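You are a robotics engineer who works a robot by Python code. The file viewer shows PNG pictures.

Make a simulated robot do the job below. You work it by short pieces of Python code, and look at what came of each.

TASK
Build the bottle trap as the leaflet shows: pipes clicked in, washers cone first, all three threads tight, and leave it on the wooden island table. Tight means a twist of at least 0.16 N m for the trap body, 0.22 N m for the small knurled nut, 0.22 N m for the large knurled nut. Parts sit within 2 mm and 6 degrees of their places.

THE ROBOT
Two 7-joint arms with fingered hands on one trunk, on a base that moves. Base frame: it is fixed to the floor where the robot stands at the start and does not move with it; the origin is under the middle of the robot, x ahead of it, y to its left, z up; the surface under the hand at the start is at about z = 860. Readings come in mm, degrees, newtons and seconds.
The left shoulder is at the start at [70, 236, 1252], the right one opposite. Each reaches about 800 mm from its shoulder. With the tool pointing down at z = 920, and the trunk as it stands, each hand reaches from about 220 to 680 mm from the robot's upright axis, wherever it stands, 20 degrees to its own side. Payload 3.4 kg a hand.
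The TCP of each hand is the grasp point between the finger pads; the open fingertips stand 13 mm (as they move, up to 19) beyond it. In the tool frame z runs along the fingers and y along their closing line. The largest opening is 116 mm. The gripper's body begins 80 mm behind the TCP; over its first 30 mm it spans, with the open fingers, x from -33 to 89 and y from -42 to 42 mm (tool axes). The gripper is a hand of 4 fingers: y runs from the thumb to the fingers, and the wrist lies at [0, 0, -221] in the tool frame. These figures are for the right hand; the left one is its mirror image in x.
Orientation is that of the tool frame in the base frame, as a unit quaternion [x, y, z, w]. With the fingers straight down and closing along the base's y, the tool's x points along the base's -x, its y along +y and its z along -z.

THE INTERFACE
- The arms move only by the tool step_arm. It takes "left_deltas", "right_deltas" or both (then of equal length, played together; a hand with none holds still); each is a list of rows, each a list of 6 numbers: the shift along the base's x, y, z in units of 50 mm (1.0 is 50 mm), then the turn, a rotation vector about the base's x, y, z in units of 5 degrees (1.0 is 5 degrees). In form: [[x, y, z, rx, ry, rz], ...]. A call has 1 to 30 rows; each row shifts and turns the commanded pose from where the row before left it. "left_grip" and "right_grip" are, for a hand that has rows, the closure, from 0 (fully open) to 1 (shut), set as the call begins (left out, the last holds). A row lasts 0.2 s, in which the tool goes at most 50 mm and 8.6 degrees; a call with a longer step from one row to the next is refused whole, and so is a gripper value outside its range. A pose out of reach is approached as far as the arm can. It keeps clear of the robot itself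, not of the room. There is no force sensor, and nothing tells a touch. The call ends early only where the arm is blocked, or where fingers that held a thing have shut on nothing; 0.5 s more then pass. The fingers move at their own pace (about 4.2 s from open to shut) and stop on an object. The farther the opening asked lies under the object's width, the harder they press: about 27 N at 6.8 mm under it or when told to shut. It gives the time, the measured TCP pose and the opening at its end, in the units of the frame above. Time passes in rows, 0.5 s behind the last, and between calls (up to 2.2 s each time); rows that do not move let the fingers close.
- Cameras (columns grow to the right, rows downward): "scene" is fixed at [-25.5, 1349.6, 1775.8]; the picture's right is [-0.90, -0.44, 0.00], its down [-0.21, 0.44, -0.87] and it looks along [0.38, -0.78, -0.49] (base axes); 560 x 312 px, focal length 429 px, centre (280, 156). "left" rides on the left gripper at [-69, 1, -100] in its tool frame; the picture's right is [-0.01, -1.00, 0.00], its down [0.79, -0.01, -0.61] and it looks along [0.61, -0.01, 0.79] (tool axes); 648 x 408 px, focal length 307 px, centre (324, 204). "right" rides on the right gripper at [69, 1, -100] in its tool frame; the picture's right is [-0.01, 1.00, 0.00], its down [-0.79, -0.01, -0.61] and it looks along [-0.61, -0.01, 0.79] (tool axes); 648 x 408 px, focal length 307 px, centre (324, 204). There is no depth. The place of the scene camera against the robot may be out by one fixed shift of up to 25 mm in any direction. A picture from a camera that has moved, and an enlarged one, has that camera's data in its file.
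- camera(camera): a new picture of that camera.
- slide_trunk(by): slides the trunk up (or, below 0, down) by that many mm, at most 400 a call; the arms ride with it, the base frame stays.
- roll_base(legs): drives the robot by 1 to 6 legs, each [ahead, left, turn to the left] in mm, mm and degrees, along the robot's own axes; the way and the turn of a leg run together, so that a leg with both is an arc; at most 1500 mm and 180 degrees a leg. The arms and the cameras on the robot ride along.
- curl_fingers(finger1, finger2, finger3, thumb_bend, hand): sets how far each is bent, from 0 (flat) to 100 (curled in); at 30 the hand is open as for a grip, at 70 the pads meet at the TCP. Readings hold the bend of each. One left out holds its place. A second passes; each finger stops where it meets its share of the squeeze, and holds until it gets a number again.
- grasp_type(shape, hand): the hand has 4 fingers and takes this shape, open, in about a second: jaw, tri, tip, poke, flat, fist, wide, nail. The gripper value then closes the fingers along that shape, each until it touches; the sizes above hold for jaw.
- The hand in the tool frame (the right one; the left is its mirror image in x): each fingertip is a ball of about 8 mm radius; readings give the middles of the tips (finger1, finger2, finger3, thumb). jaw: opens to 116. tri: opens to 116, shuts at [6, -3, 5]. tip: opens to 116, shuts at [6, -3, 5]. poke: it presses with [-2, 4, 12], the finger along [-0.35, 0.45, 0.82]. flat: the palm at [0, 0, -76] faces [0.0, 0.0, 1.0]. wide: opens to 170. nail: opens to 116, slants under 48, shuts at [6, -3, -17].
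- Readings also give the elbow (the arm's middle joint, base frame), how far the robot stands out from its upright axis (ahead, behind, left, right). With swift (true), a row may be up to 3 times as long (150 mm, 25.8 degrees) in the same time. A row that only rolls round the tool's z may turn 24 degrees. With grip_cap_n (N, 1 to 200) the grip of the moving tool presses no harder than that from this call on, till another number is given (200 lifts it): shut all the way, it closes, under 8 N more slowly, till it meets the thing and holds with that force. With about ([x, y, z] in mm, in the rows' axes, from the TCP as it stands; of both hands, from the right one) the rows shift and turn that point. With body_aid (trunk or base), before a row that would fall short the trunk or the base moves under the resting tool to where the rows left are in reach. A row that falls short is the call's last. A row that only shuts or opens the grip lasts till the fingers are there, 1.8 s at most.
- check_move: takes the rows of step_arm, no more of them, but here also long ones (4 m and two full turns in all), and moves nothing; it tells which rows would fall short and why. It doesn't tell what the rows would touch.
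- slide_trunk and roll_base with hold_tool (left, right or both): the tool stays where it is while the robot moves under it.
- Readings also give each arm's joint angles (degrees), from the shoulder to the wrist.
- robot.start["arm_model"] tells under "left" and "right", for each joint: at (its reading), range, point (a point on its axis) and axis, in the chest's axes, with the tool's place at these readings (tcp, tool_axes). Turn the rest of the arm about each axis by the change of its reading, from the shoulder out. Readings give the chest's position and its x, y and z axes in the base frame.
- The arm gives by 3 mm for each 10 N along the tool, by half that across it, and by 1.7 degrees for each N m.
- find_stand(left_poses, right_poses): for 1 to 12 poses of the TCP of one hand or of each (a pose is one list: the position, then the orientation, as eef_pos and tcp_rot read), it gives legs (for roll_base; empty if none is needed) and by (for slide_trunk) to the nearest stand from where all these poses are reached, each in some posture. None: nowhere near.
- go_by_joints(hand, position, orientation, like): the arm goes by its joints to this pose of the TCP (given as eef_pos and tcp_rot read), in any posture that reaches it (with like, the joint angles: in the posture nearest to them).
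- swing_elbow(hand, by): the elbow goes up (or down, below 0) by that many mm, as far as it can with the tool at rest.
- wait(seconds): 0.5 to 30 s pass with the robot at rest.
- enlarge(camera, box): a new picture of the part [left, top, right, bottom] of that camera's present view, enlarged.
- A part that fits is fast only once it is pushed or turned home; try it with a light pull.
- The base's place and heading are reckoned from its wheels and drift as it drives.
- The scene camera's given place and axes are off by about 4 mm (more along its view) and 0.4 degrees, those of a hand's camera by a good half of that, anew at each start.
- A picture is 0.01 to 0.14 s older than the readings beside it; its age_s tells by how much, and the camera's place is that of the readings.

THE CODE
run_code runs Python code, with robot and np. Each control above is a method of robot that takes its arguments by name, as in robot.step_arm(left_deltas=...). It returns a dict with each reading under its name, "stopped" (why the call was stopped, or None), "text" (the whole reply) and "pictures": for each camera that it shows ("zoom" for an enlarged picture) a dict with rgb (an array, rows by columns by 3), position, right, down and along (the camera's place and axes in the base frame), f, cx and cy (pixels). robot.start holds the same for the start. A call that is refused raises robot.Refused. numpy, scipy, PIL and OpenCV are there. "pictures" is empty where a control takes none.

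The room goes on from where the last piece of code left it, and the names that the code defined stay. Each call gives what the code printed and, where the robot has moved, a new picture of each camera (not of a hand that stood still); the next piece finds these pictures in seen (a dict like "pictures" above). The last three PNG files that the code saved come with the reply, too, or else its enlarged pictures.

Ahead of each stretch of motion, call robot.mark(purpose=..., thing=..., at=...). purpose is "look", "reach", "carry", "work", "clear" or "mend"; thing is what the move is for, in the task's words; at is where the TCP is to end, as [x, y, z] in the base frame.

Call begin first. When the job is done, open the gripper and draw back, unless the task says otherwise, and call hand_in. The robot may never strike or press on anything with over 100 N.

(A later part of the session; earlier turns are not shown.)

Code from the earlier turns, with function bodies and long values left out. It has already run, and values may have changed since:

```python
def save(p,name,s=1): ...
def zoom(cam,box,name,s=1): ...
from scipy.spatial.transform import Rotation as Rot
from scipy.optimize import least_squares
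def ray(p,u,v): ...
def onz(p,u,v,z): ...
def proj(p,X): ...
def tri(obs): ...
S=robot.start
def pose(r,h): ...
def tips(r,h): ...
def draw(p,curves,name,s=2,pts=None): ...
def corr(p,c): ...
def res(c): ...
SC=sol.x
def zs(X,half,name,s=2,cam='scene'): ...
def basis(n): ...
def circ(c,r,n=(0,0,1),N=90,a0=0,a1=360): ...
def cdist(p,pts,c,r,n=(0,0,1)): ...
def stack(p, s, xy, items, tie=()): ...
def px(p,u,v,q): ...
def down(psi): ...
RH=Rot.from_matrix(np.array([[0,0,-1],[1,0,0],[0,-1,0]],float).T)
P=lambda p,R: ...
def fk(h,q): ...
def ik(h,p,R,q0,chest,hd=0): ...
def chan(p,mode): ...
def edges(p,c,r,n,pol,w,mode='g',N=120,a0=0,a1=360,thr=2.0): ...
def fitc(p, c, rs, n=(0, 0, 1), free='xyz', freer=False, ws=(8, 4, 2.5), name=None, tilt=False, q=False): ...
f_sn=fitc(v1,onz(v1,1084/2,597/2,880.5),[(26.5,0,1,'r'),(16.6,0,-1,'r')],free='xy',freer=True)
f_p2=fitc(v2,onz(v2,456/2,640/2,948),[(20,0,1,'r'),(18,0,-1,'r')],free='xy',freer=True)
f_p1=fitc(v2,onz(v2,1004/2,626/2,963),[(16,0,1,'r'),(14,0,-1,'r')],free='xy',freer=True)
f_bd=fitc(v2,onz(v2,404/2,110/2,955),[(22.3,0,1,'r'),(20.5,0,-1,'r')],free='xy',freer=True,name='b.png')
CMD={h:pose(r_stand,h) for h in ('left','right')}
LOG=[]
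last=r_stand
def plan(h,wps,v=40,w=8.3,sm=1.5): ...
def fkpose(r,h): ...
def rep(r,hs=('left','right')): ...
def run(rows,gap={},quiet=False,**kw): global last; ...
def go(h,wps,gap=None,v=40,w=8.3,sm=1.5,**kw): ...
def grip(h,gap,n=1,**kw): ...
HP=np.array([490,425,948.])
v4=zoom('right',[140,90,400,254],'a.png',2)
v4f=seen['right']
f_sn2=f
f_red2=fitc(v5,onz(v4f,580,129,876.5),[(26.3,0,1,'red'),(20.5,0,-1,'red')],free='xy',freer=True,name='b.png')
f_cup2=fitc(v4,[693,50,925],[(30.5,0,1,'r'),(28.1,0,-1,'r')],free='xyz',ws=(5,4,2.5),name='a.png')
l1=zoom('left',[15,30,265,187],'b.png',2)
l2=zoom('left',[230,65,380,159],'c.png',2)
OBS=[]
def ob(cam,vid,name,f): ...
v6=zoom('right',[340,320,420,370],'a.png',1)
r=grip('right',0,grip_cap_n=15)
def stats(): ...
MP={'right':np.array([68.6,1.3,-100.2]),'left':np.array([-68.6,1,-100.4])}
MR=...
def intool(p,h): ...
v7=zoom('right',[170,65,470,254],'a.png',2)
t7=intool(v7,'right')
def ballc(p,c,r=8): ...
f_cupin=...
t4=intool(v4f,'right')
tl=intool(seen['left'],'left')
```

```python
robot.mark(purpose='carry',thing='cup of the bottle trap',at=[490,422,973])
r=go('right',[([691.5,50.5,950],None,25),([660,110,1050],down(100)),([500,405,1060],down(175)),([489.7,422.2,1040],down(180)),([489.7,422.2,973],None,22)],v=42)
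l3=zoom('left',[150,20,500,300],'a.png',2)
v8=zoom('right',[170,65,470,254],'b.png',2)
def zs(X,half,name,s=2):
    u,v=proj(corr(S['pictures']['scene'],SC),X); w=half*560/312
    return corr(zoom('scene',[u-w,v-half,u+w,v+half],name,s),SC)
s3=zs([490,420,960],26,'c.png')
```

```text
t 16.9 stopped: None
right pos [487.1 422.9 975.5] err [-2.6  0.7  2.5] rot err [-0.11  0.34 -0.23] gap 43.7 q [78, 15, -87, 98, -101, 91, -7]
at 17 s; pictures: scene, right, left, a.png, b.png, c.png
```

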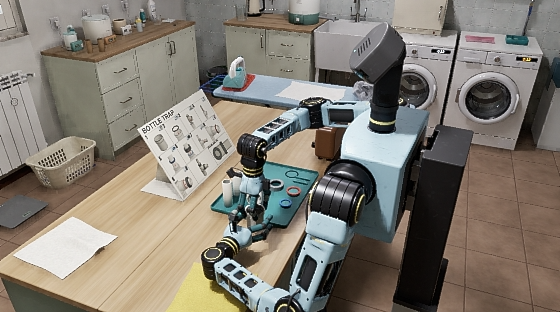

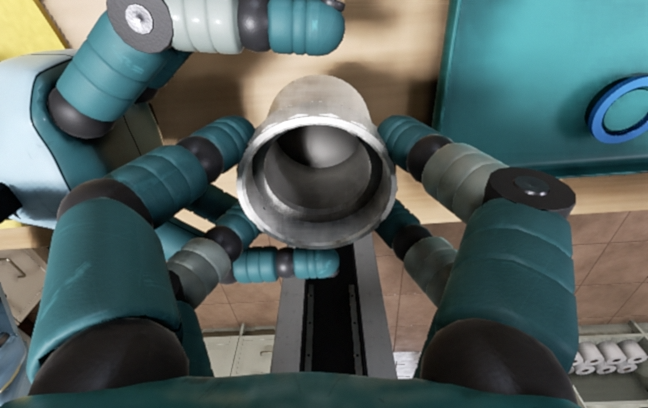

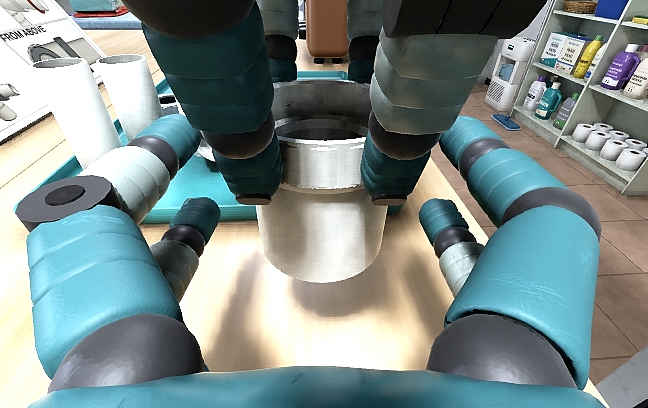

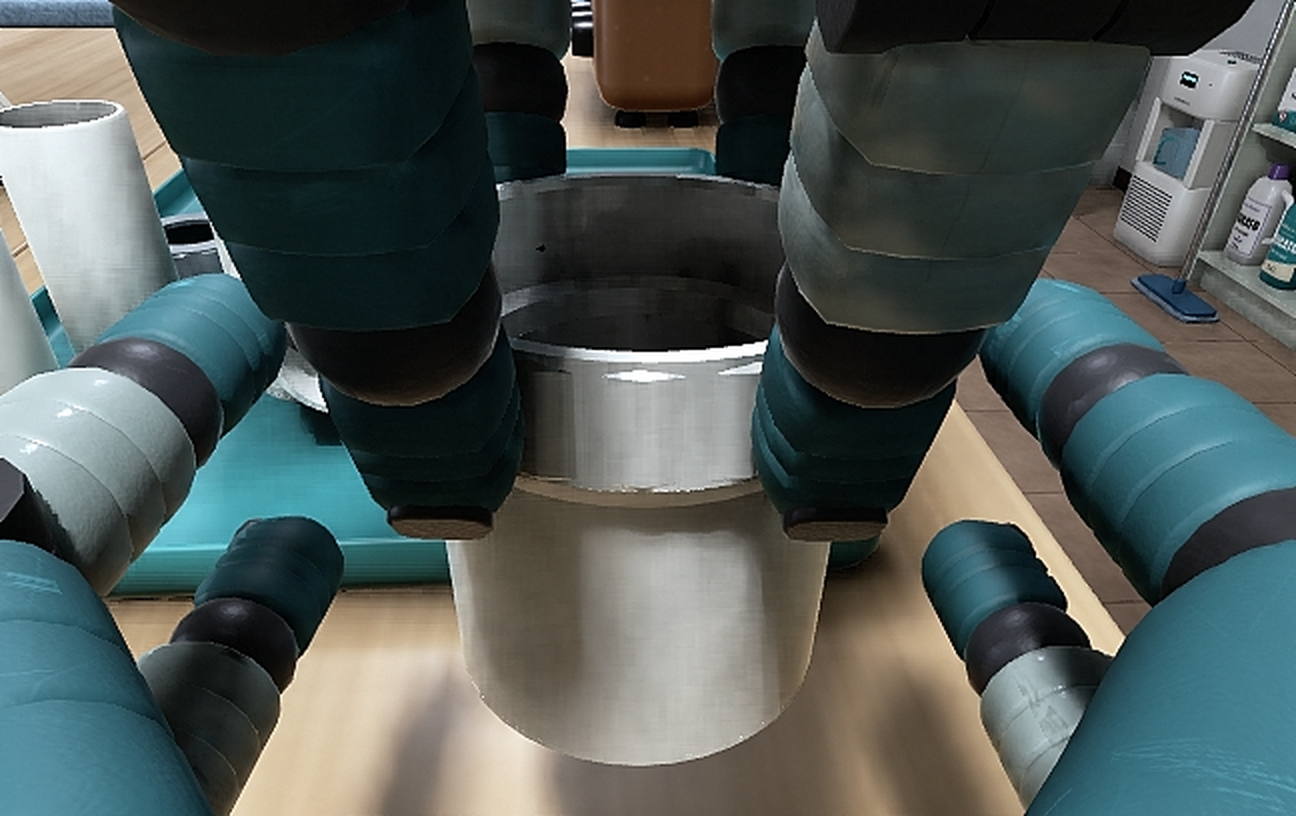

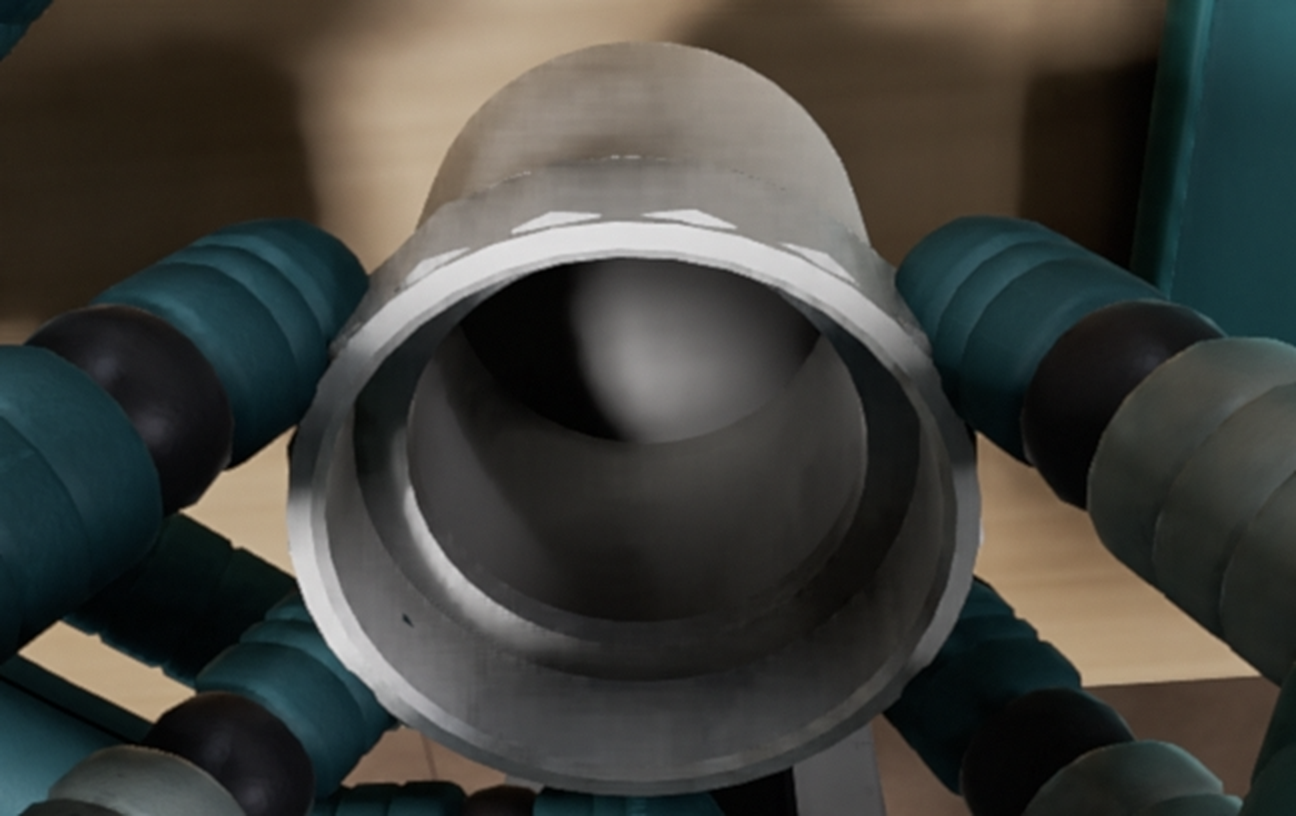

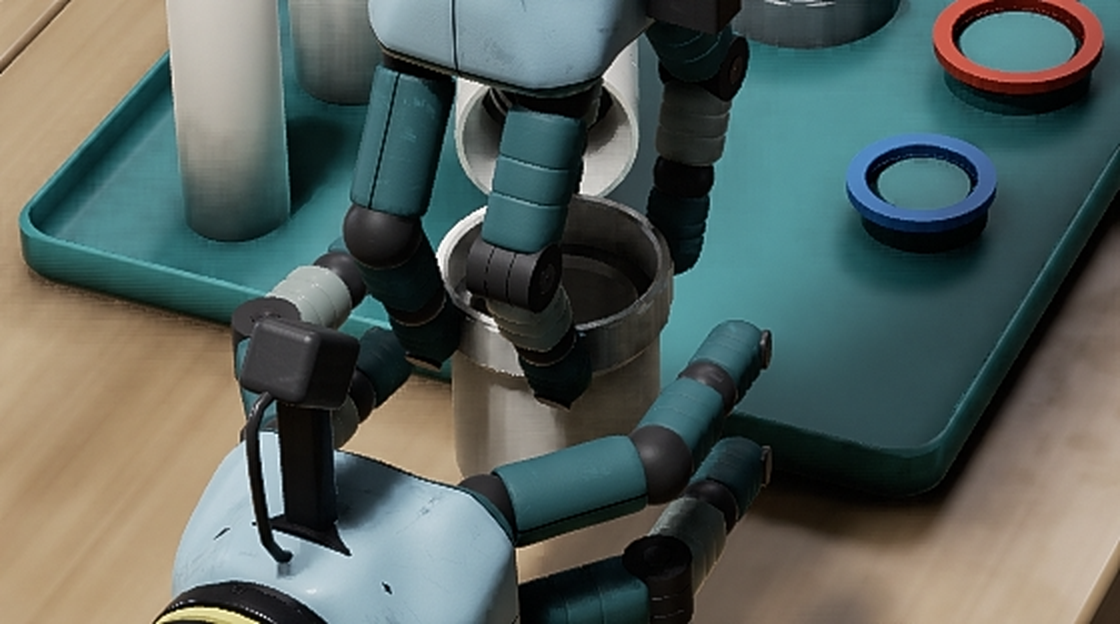

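```python
def campose(c,h):
    Rc=Rot.from_matrix(np.array([c['right'],c['down'],c['along']]).T)*MR0[h].inv();return c['position']-Rc.apply(MP0[h]),Rc
MP0={h:MP[h].copy() for h in MP};MR0=dict(MR)
for h,c,(cmd,rr) in (('right',v4,LOG[0]),('right',v7,LOG[2]),('right',v8,LOG[3]),('left',l1,LOG[0]),('left',l3,LOG[3])):
    p,R=campose(c,h);print(h,'cam',p-cmd[h][0],np.degrees((R*cmd[h][1].inv()).as_rotvec()),'read',pose(rr,h)[0]-cmd[h][0],'fk',fkpose(rr,h)[0]-cmd[h][0],rr['chest position'])
f=fitc(l3,[488.5,422,978],[(30.4,0,-1,'r',250,290),(27.5,0.,0,'r',70,110),(26.8,-60,0,'b',20,160)],ws=(8,5,3),name='a.png')
print(tips(last,'left'))
draw(seen['right'],[ballc(seen['right'],c) for c in tips(last,'left')],'b.png')
```

```text
right cam [-0.07 -1.6   0.42] [ 0.26  0.11 -0.14] read [-0.6 -2.5 -0.8] fk [-3.59 -1.79  1.52] [89.5, 407.1, 1251.0]
right cam [-0.    0.02 -0.31] [ 0.18  0.04 -0.05] read [-0.7 -1.1  0.2] fk [-2.77 -1.56  1.9 ] [89.9, 407.3, 1251.0]
right cam [-1.86  0.53  0.72] [-0.08  0.27 -0.23] read [-2.6  0.7  2.5] fk [-4.82 -1.39  2.5 ] [88.9, 408.0, 1250.1]
left cam [-1.76  0.1  -0.35] [ 0.09  0.21 -0.01] read [-1.1 -0.6  0.2] fk [-4.3  -1.4   0.48] [89.5, 407.1, 1251.0]
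left cam [-1.5  0.9  2.8] [0.   0.27 0.01] read [-1.   0.2 -0.5] fk [-4.87 -0.87 -0.4 ] [88.9, 408.0, 1250.1]
c [489.46 420.9  979.25] r [30.4 27.5 26.8]  pts [22, 92, 119] med 0.75
[[542.12 420.05 966.58]
 [540.94 420.03 928.09]
 [436.64 419.95 928.39]
 [436.92 420.17 967.09]]
at 17 s; pictures: a.png, b.png
```

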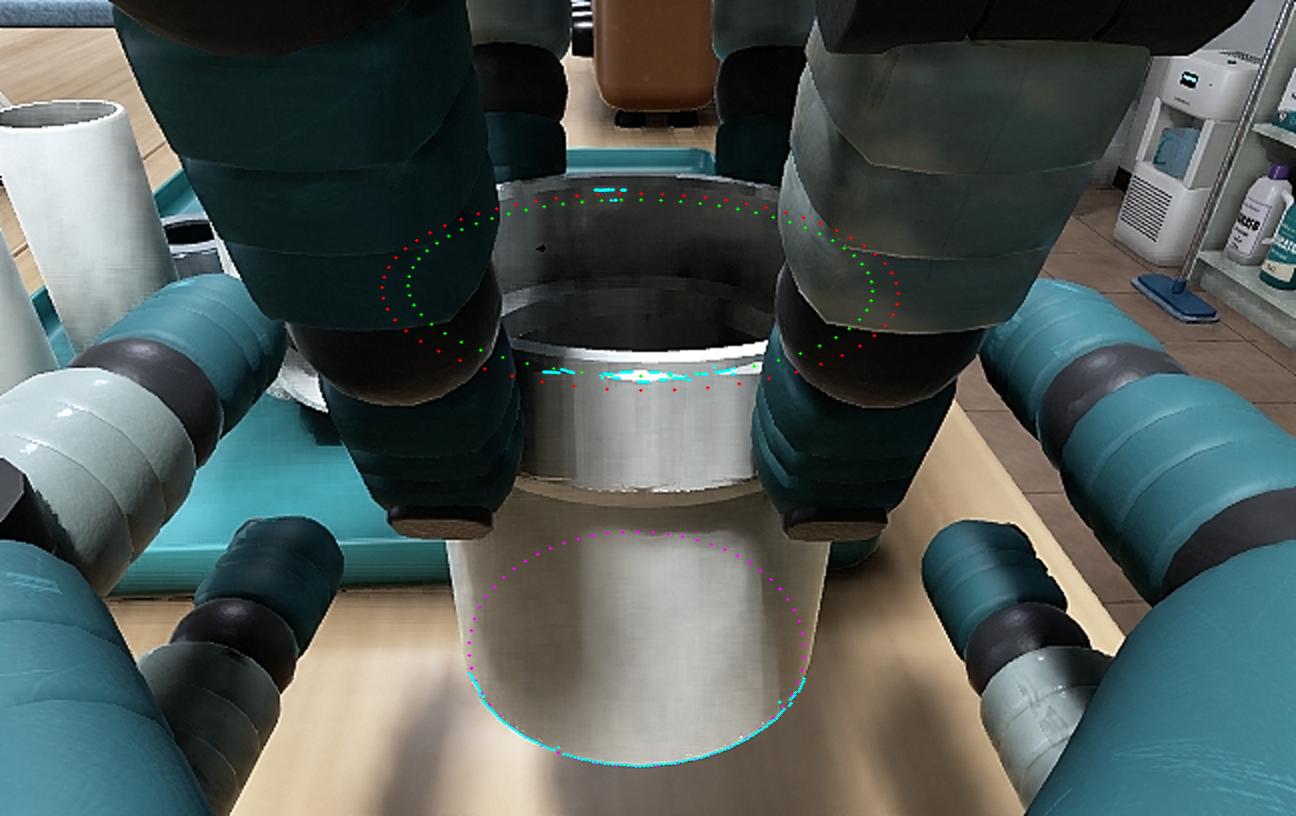

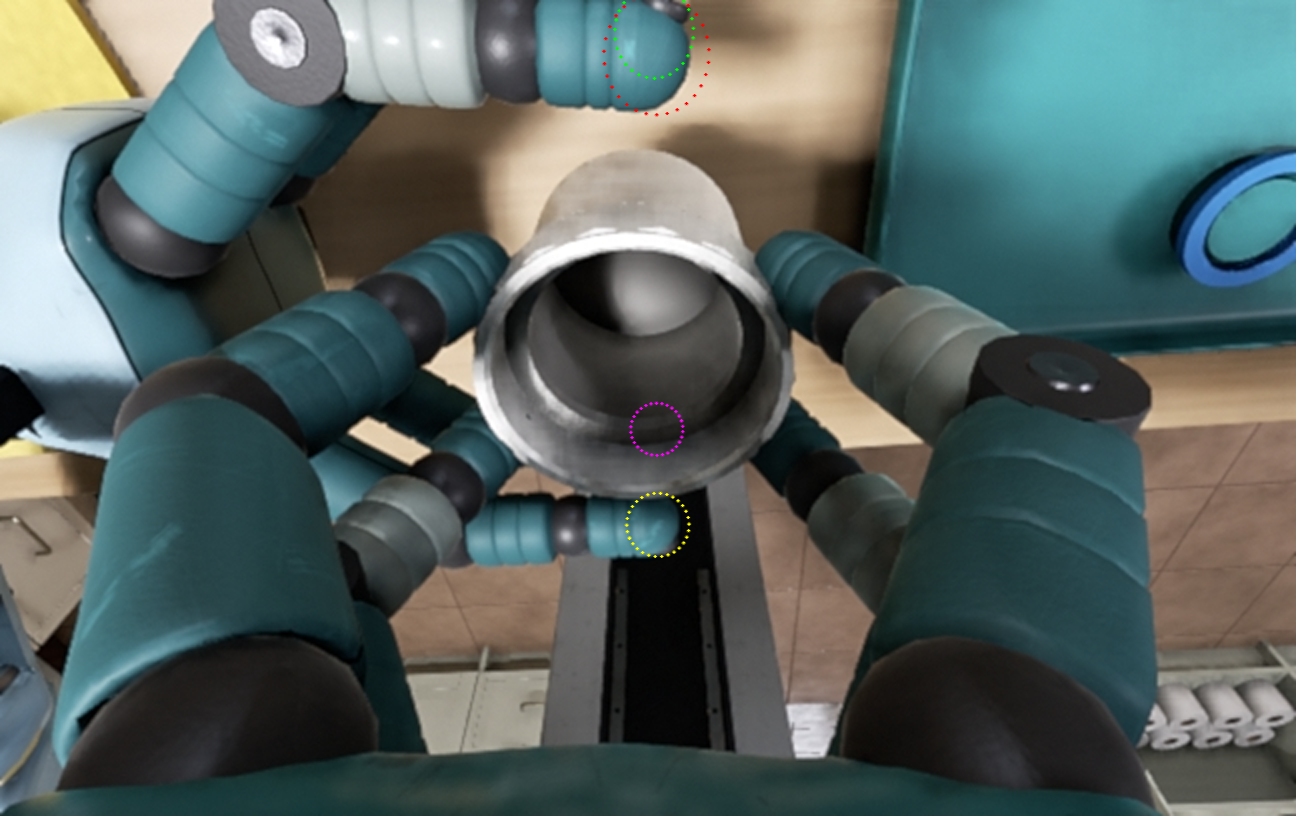

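```python
def withpose(pic,h,p,R):
    q=dict(pic);M=(R*MR[h]).as_matrix();q['position']=p+R.apply(MP[h]);q['right'],q['down'],q['along']=M[:,0],M[:,1],M[:,2];return q
LP=(HP+[-1.2,-0.1,0.2],Rot.from_rotvec(np.radians([.12,.2,-.04]))*RH)
l3c=withpose(l3,'left',*LP)
def f(x):
    return np.concatenate([cdist(l3c,np.array([(640,173),(570,176),(715,176),(645,364),(560,357),(730,358)])/2,x,30.3),cdist(l3c,np.array([(638,766),(470,675),(805,680),(540,742),(740,741)])/2,x-[0,0,59.5],26.8)])
so=least_squares(f,[489,423,980]);print(so.x,so.fun,'rim over TCP',so.x-LP[0])
```

```text
[489.59 423.09 980.87] [ 1.52  1.64  0.8   0.7   1.46  1.48 -1.32 -0.4  -0.39 -0.09  0.01] rim over TCP [ 0.79 -1.81 32.67]
at 17 s; pictures: none, as the robot has not moved
```

```python
def rel(h,d,R=None): return (CMD[h][0]+np.array(d,float),R)
robot.mark(purpose='reach',thing='cup of the bottle trap',at=[490,425,948])
r=run({'right':plan('right',[rel('right',[0.5,-1.3,-3.3])]),'left':[[0.]*6]*8},{'left':0})
print(r['left_fingertips'],r['left_bend'])
l3=zoom('left',[150,20,500,300],'a.png',2)
```

```text
t 20.0 stopped: None
right pos [487.7 420.1 971.6] err [-2.5 -0.8  1.9] rot err [-0.23  0.34 -0.34] gap 43.7 q [78, 15, -88, 98, -102, 91, -8]
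left pos [488.  424.4 949.2] err [-2.  -0.6  1.2] rot err [0.23 0.23 0.  ] gap 51.4 q [2, 21, -19, 92, 112, -71, -4]
[[-18.9, 33.7, 5.4], [18.9, 31.1, 3.5], [18.6, -31.2, 4.1], [-19.0, -35.4, 4.8]] [52.0, 54.0, 54.0, 51.0]
at 20 s; pictures: scene, right, left, a.png
```

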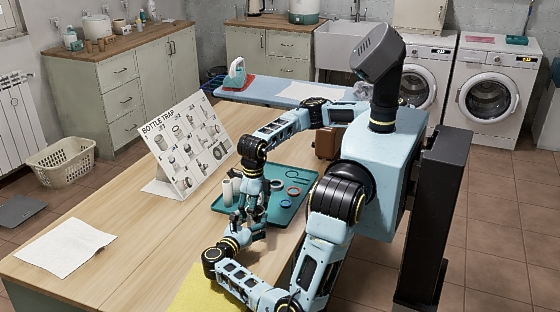

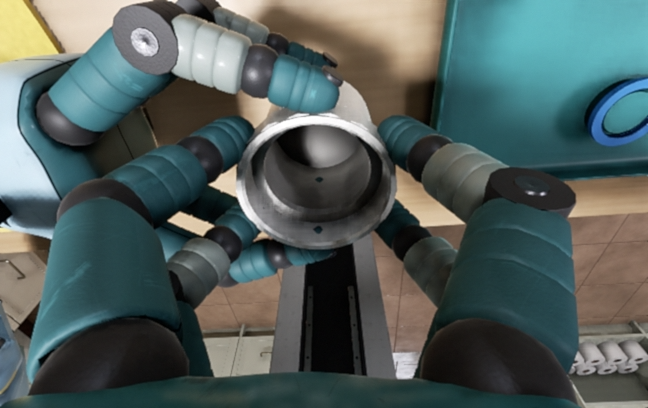

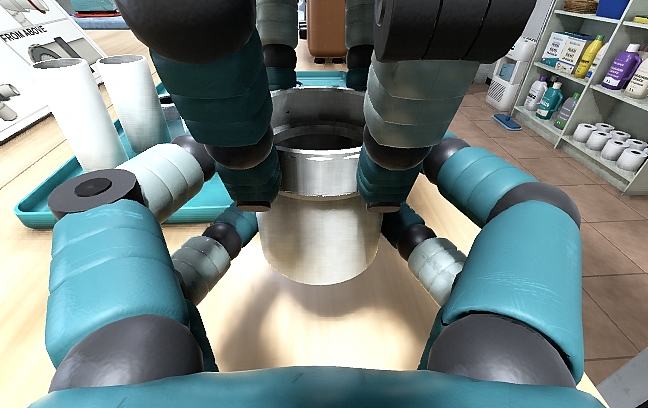

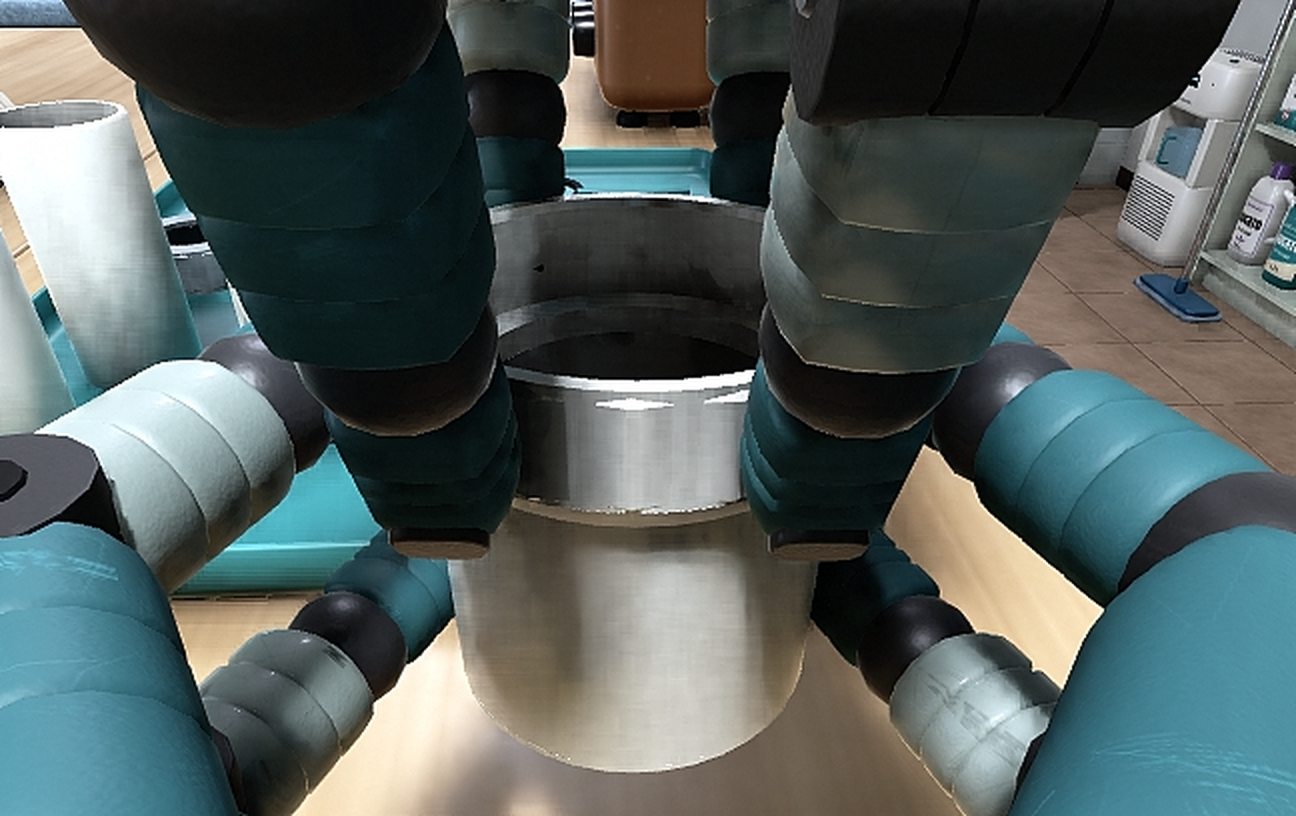

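```python
robot.mark(purpose='clear',thing='cup of the bottle trap',at=[490,421,1030])
grip('right',60,quiet=True)
v9=zoom('right',[170,65,470,254],'a.png',2);r9=last
robot.mark(purpose='reach',thing='O-ring',at=[545,20,875])
r=go('right',[rel('right',[0,0,35])+(25,),([495,360,1030],down(170)),([530,120,1020],down(110)),([545,25,945],down(90))],v=42,gap=90)
l4=zoom('left',[150,50,500,300],'b.png',2)
v10=zoom('right',[170,20,470,209],'c.png',2);r10=last
```

```text
t 25.6 stopped: None
right pos [542.6  25.5 951.1] err [-2.4  0.5  6.1] rot err [-0.16  0.16  0.24] gap 87.9 q [69, 71, -78, 98, -98, 83, 26]
at 26 s; pictures: scene, right, left, a.png, b.png, c.png
```

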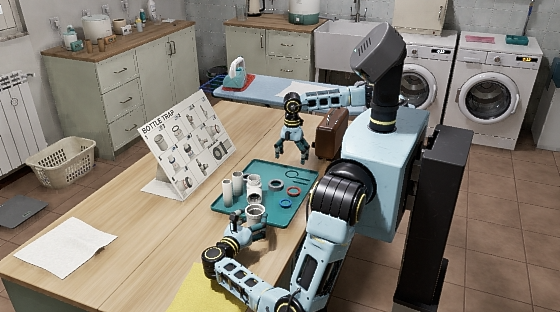

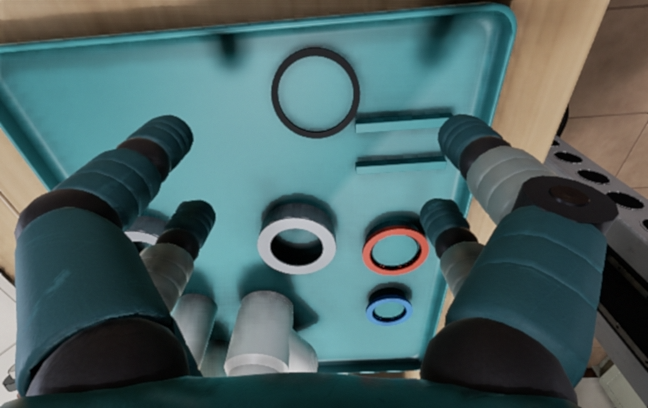

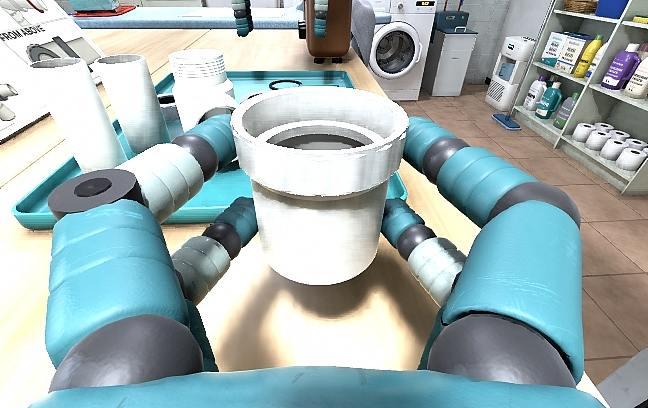

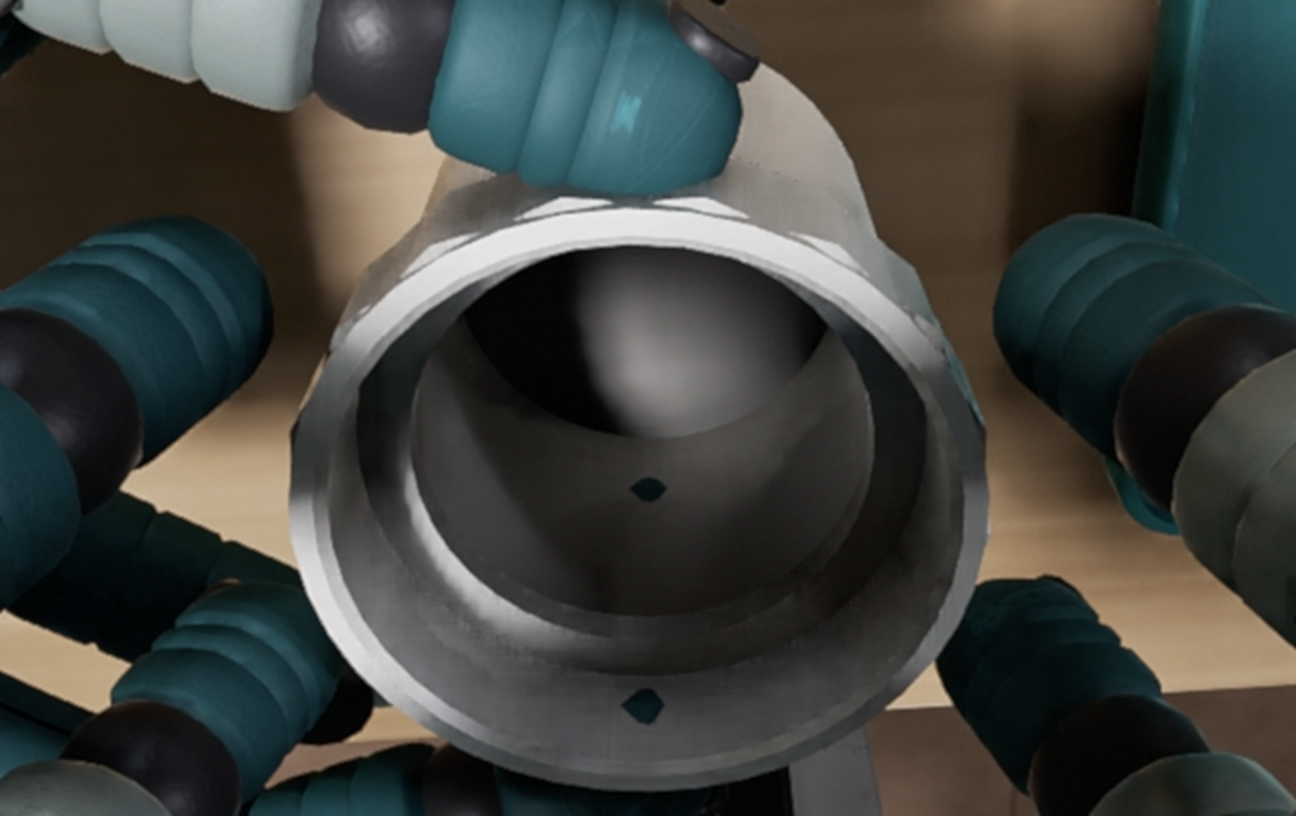

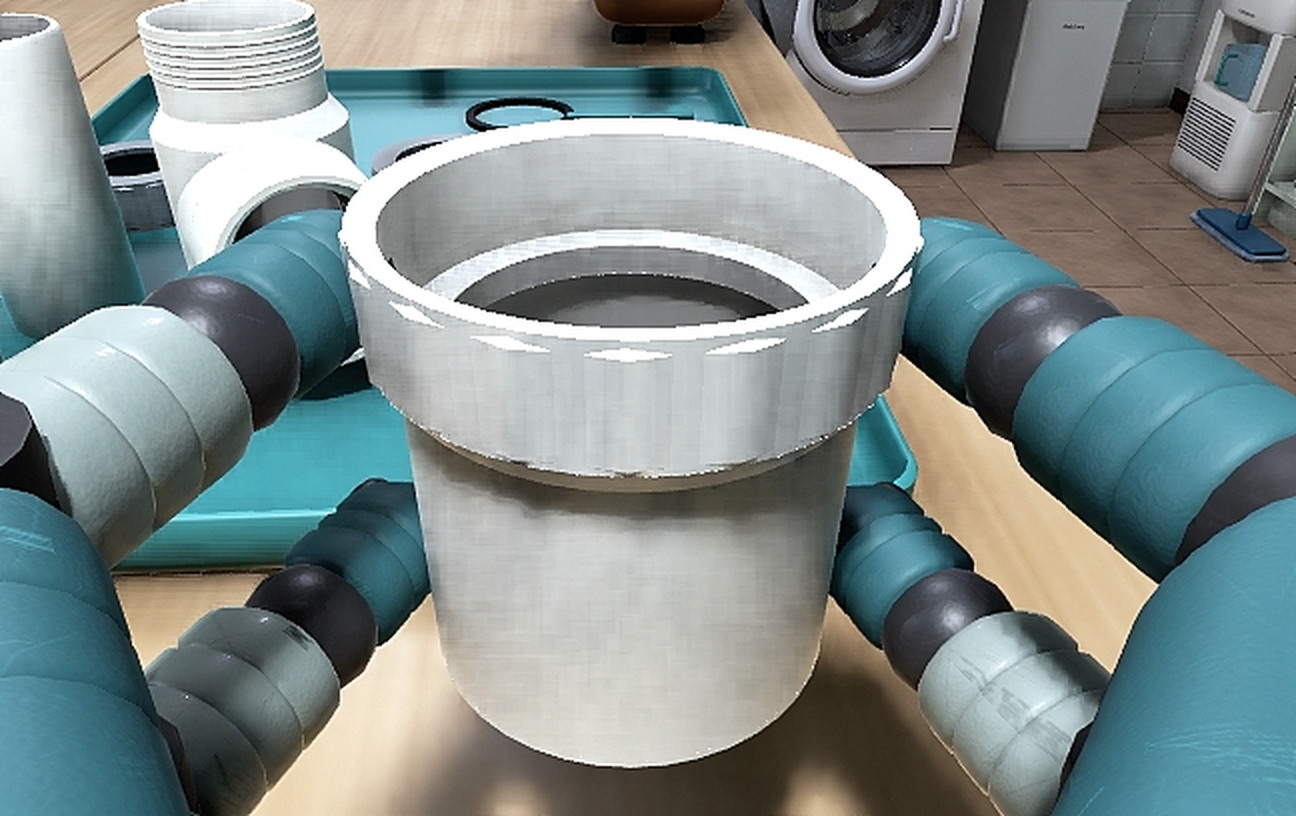

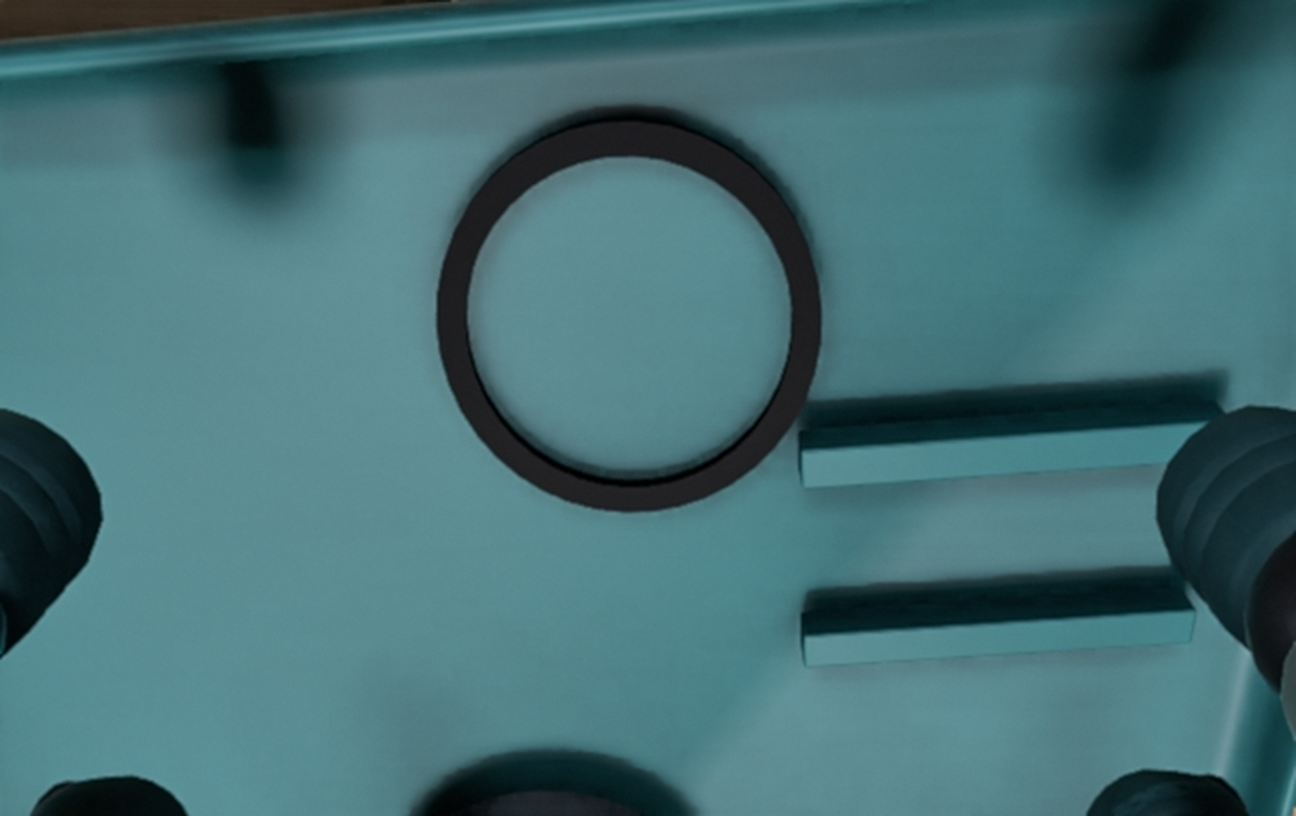

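```python
stats()
p,R=campose(v10,'right');print('cam',p-CMD['right'][0],np.degrees((R*CMD['right'][1].inv()).as_rotvec()))
print([(rr['chest position'],rr['trunk travel left (down, up)']) for _,rr in LOG])
c=robot.check_move(right_deltas=[[0.]*6]);print(c, tips(last,'right'))
f_or=fitc(v10,onz(v10,629/2,316/2,869),[(26.5,0,-1,'g'),(22.5,0,1,'g')],free='xy',freer=True,name='a.png')
v11=zoom('right',[225,190,445,330],'b.png',2)
ob('right','C','red',fitc(v11,onz(seen['right'],395,251,879),[(26.5,0,1,'red'),(20.6,0,-1,'red')],free='xy',freer=True))
ob('right','C','blue',fitc(v11,onz(seen['right'],389,310,879),[(22.4,0,1,'blue'),(16.6,0,-1,'blue')],free='xy',freer=True,name='b.png'))
ob('right','C','bn',fitc(v11,onz(seen['right'],296,245,883),[(30.3,0,1,'r'),(20.6,0,-1,'r')],free='xy',freer=True));
```

```text
right
7.7 read [-0.6 -2.5 -0.8] [ 0.25  0.03 -0.16] fk [-3.59 -1.79  1.52]
9.4 read [-1.1 -1.2  0.2] [0.25 0.05 0.05] fk [-2.8  -1.5   1.96]
11.7 read [-0.7 -1.1  0.2] [ 0.23 -0.11  0.05] fk [-2.77 -1.56  1.9 ]
16.9 read [-2.6  0.7  2.5] [-0.11  0.34 -0.23] fk [-4.82 -1.39  2.5 ]
20.0 read [-2.5 -0.8  1.9] [-0.23  0.34 -0.34] fk [-4.87 -2.28  2.08]
21.2 read [-2.9 -0.6  1.9] [ 0.    0.23 -0.23] fk [-5.77 -1.41  2.3 ]
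25.6 read [-2.4  0.5  6.1] [-0.16  0.16  0.24] fk [-4.88 -1.14  7.35]
left
7.7 read [-1.1 -0.6  0.2] [0.23 0.23 0.  ] fk [-4.3  -1.4   0.48]
9.4 read [-1.2 -0.4  0.3] [ 0.17  0.17 -0.17] fk [-4.18 -1.4   1.01]
11.7 read [-1.1 -0.4  0.3] [ 0.17  0.17 -0.17] fk [-4.11 -1.44  0.97]
16.9 read [-1.   0.2 -0.5] [ 0.11  0.11 -0.23] fk [-4.87 -0.87 -0.4 ]
20.0 read [-2.  -0.6  1.2] [0.23 0.23 0.  ] fk [-4.28 -1.7   0.15]
21.2 read [-1.6 -0.9  1.4] [ 0.11  0.23 -0.11] fk [-4.04 -2.57  0.88]
25.6 read [-0.9 -2.  -0.7] [ 0.11  0.23 -0.34] fk [-5.07 -3.3   0.74]
cam [-0.91  0.55  4.76] [-0.03  0.32  0.29]
[([89.5, 407.1, 1251.0], [-758.0, 182.0]), ([89.8, 407.3, 1251.0], [-758.0, 182.0]), ([89.9, 407.3, 1251.0], [-758.0, 182.0]), ([88.9, 408.0, 1250.1], [-758.0, 182.0]), ([88.9, 407.9, 1250.1], [-758.0, 182.0]), ([88.9, 407.9, 1250.1], [-758.0, 182.0]), ([88.4, 405.8, 1251.6], [-758.0, 182.0])]
{'stopped': None, 'text': 'every row is in reach\nright fingertips at the last pose, as now bent (base frame): [[490.0, 5.0, 942.0], [490.0, 43.0, 942.0], [596.0, 43.0, 942.0], [596.0, 5.0, 942.0]]', 'every row is in reach': '', 'right fingertips at the last pose, as now bent (base frame)': [[490.0, 5.0, 942.0], [490.0, 43.0, 942.0], [596.0, 43.0, 942.0], [596.0, 5.0, 942.0]], 'pictures': {}} [[489.67   5.56 947.31]
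 [489.31  44.06 946.3 ]
 [595.71  44.81 946.8 ]
 [595.87   6.61 946.5 ]]
c [547.71  15.65 869.  ] r [26.89 21.81]  pts [92, 120] med 0.34
c [486.19 137.98 879.  ] r [26.46 20.47]  pts [120, 120] med 0.24
c [480.88 219.73 879.  ] r [22.49 16.49]  pts [120, 120] med 0.23
c [564.37 127.22 883.  ] r [30.12 20.51]  pts [120, 120] med 0.23
at 26 s; pictures: scene, a.png, b.png
```

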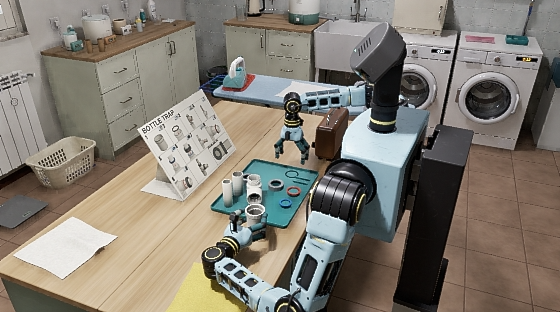

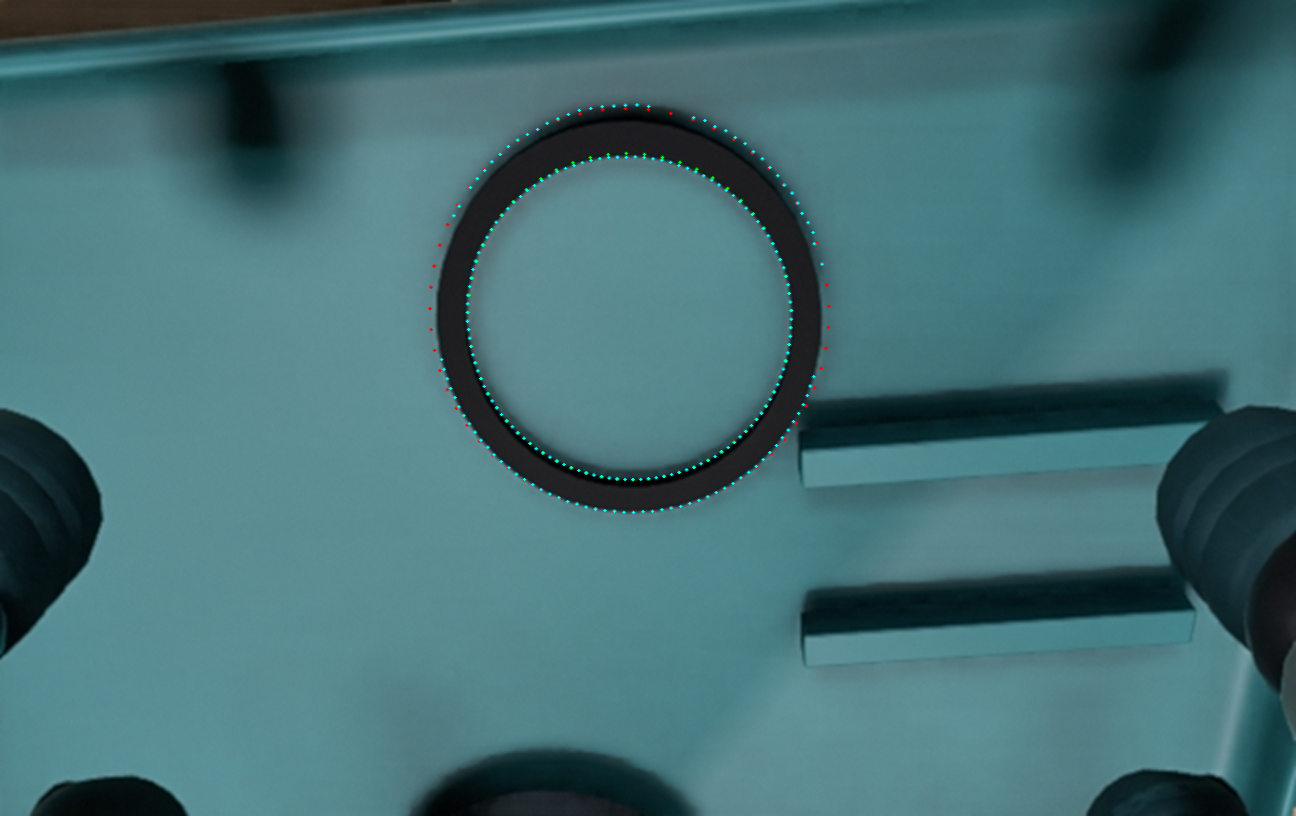

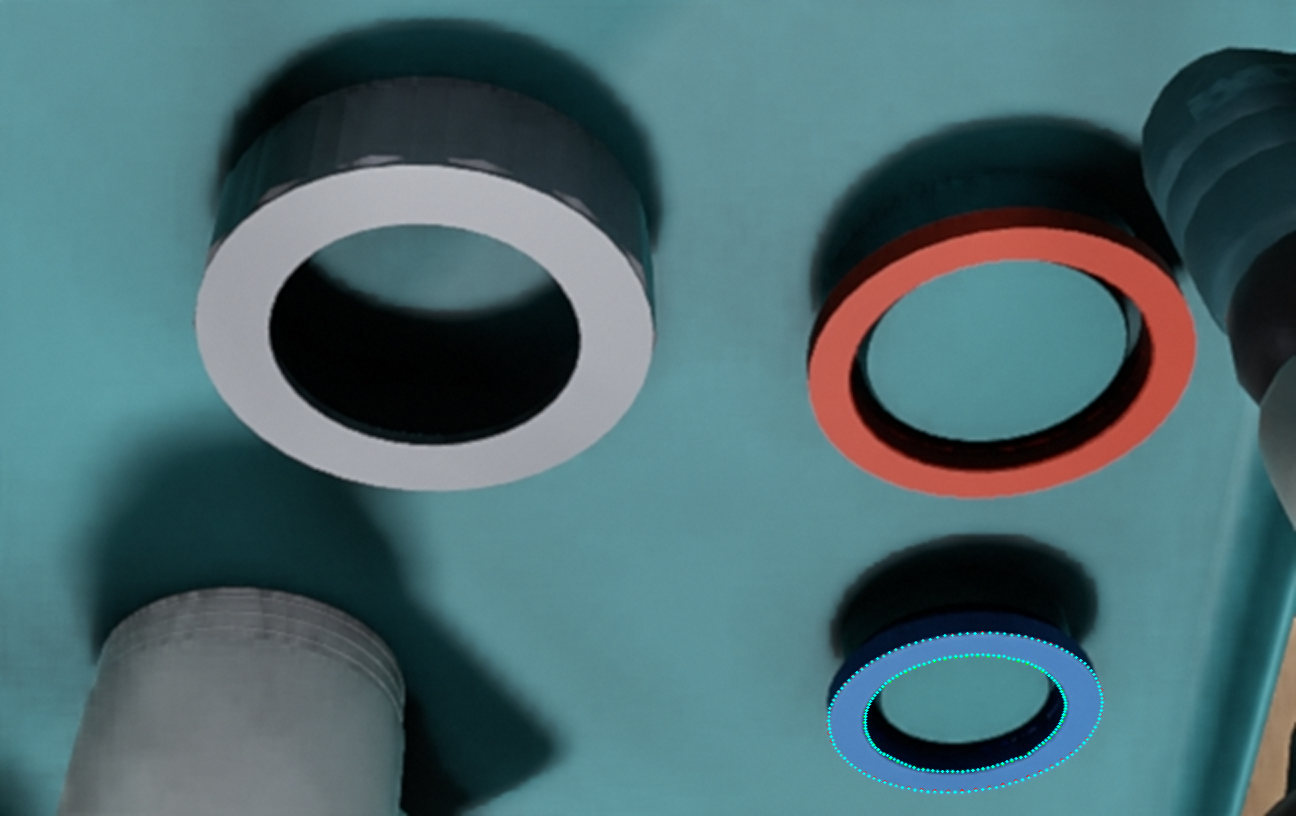

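```python
v12=zoom('right',[170,20,470,209],'c.png',2)
print(v10['position'],v11['position'],v12['position'],v10['age_s'],v12['age_s'])
for v in (v10,v12): f_or=fitc(v,onz(v,629/2,318/2,869),[(26,0,-1,'g',0,180),(22,0,1,'g',180,360)],free='xy',freer=True,name='a.png')
print(robot.camera(camera='right').keys())
print(robot.check_move(left_deltas=[[0.]*6])['text'],tips(last,'left'))
```

```text
[ 543.7  -43.  1050. ] [ 543.7  -43.  1050. ] [ 543.7  -43.  1050. ] 0.035 0.035
c [547.77  16.41 869.  ] r [26.15 22.18]  pts [120, 120] med 0.19
c [547.77  16.41 869.  ] r [26.15 22.18]  pts [120, 120] med 0.19
dict_keys(['stopped', 'text', 'taken', 'pictures'])
every row is in reach
left fingertips at the last pose, as now bent (base frame): [[522.0, 418.0, 969.0], [519.0, 419.0, 931.0], [457.0, 419.0, 931.0], [454.0, 419.0, 969.0]] [[522.84 417.36 966.05]
 [520.1  419.35 928.27]
 [457.8  419.12 928.82]
 [454.85 419.47 966.03]]
at 26 s; pictures: scene, c.png, a.png
```

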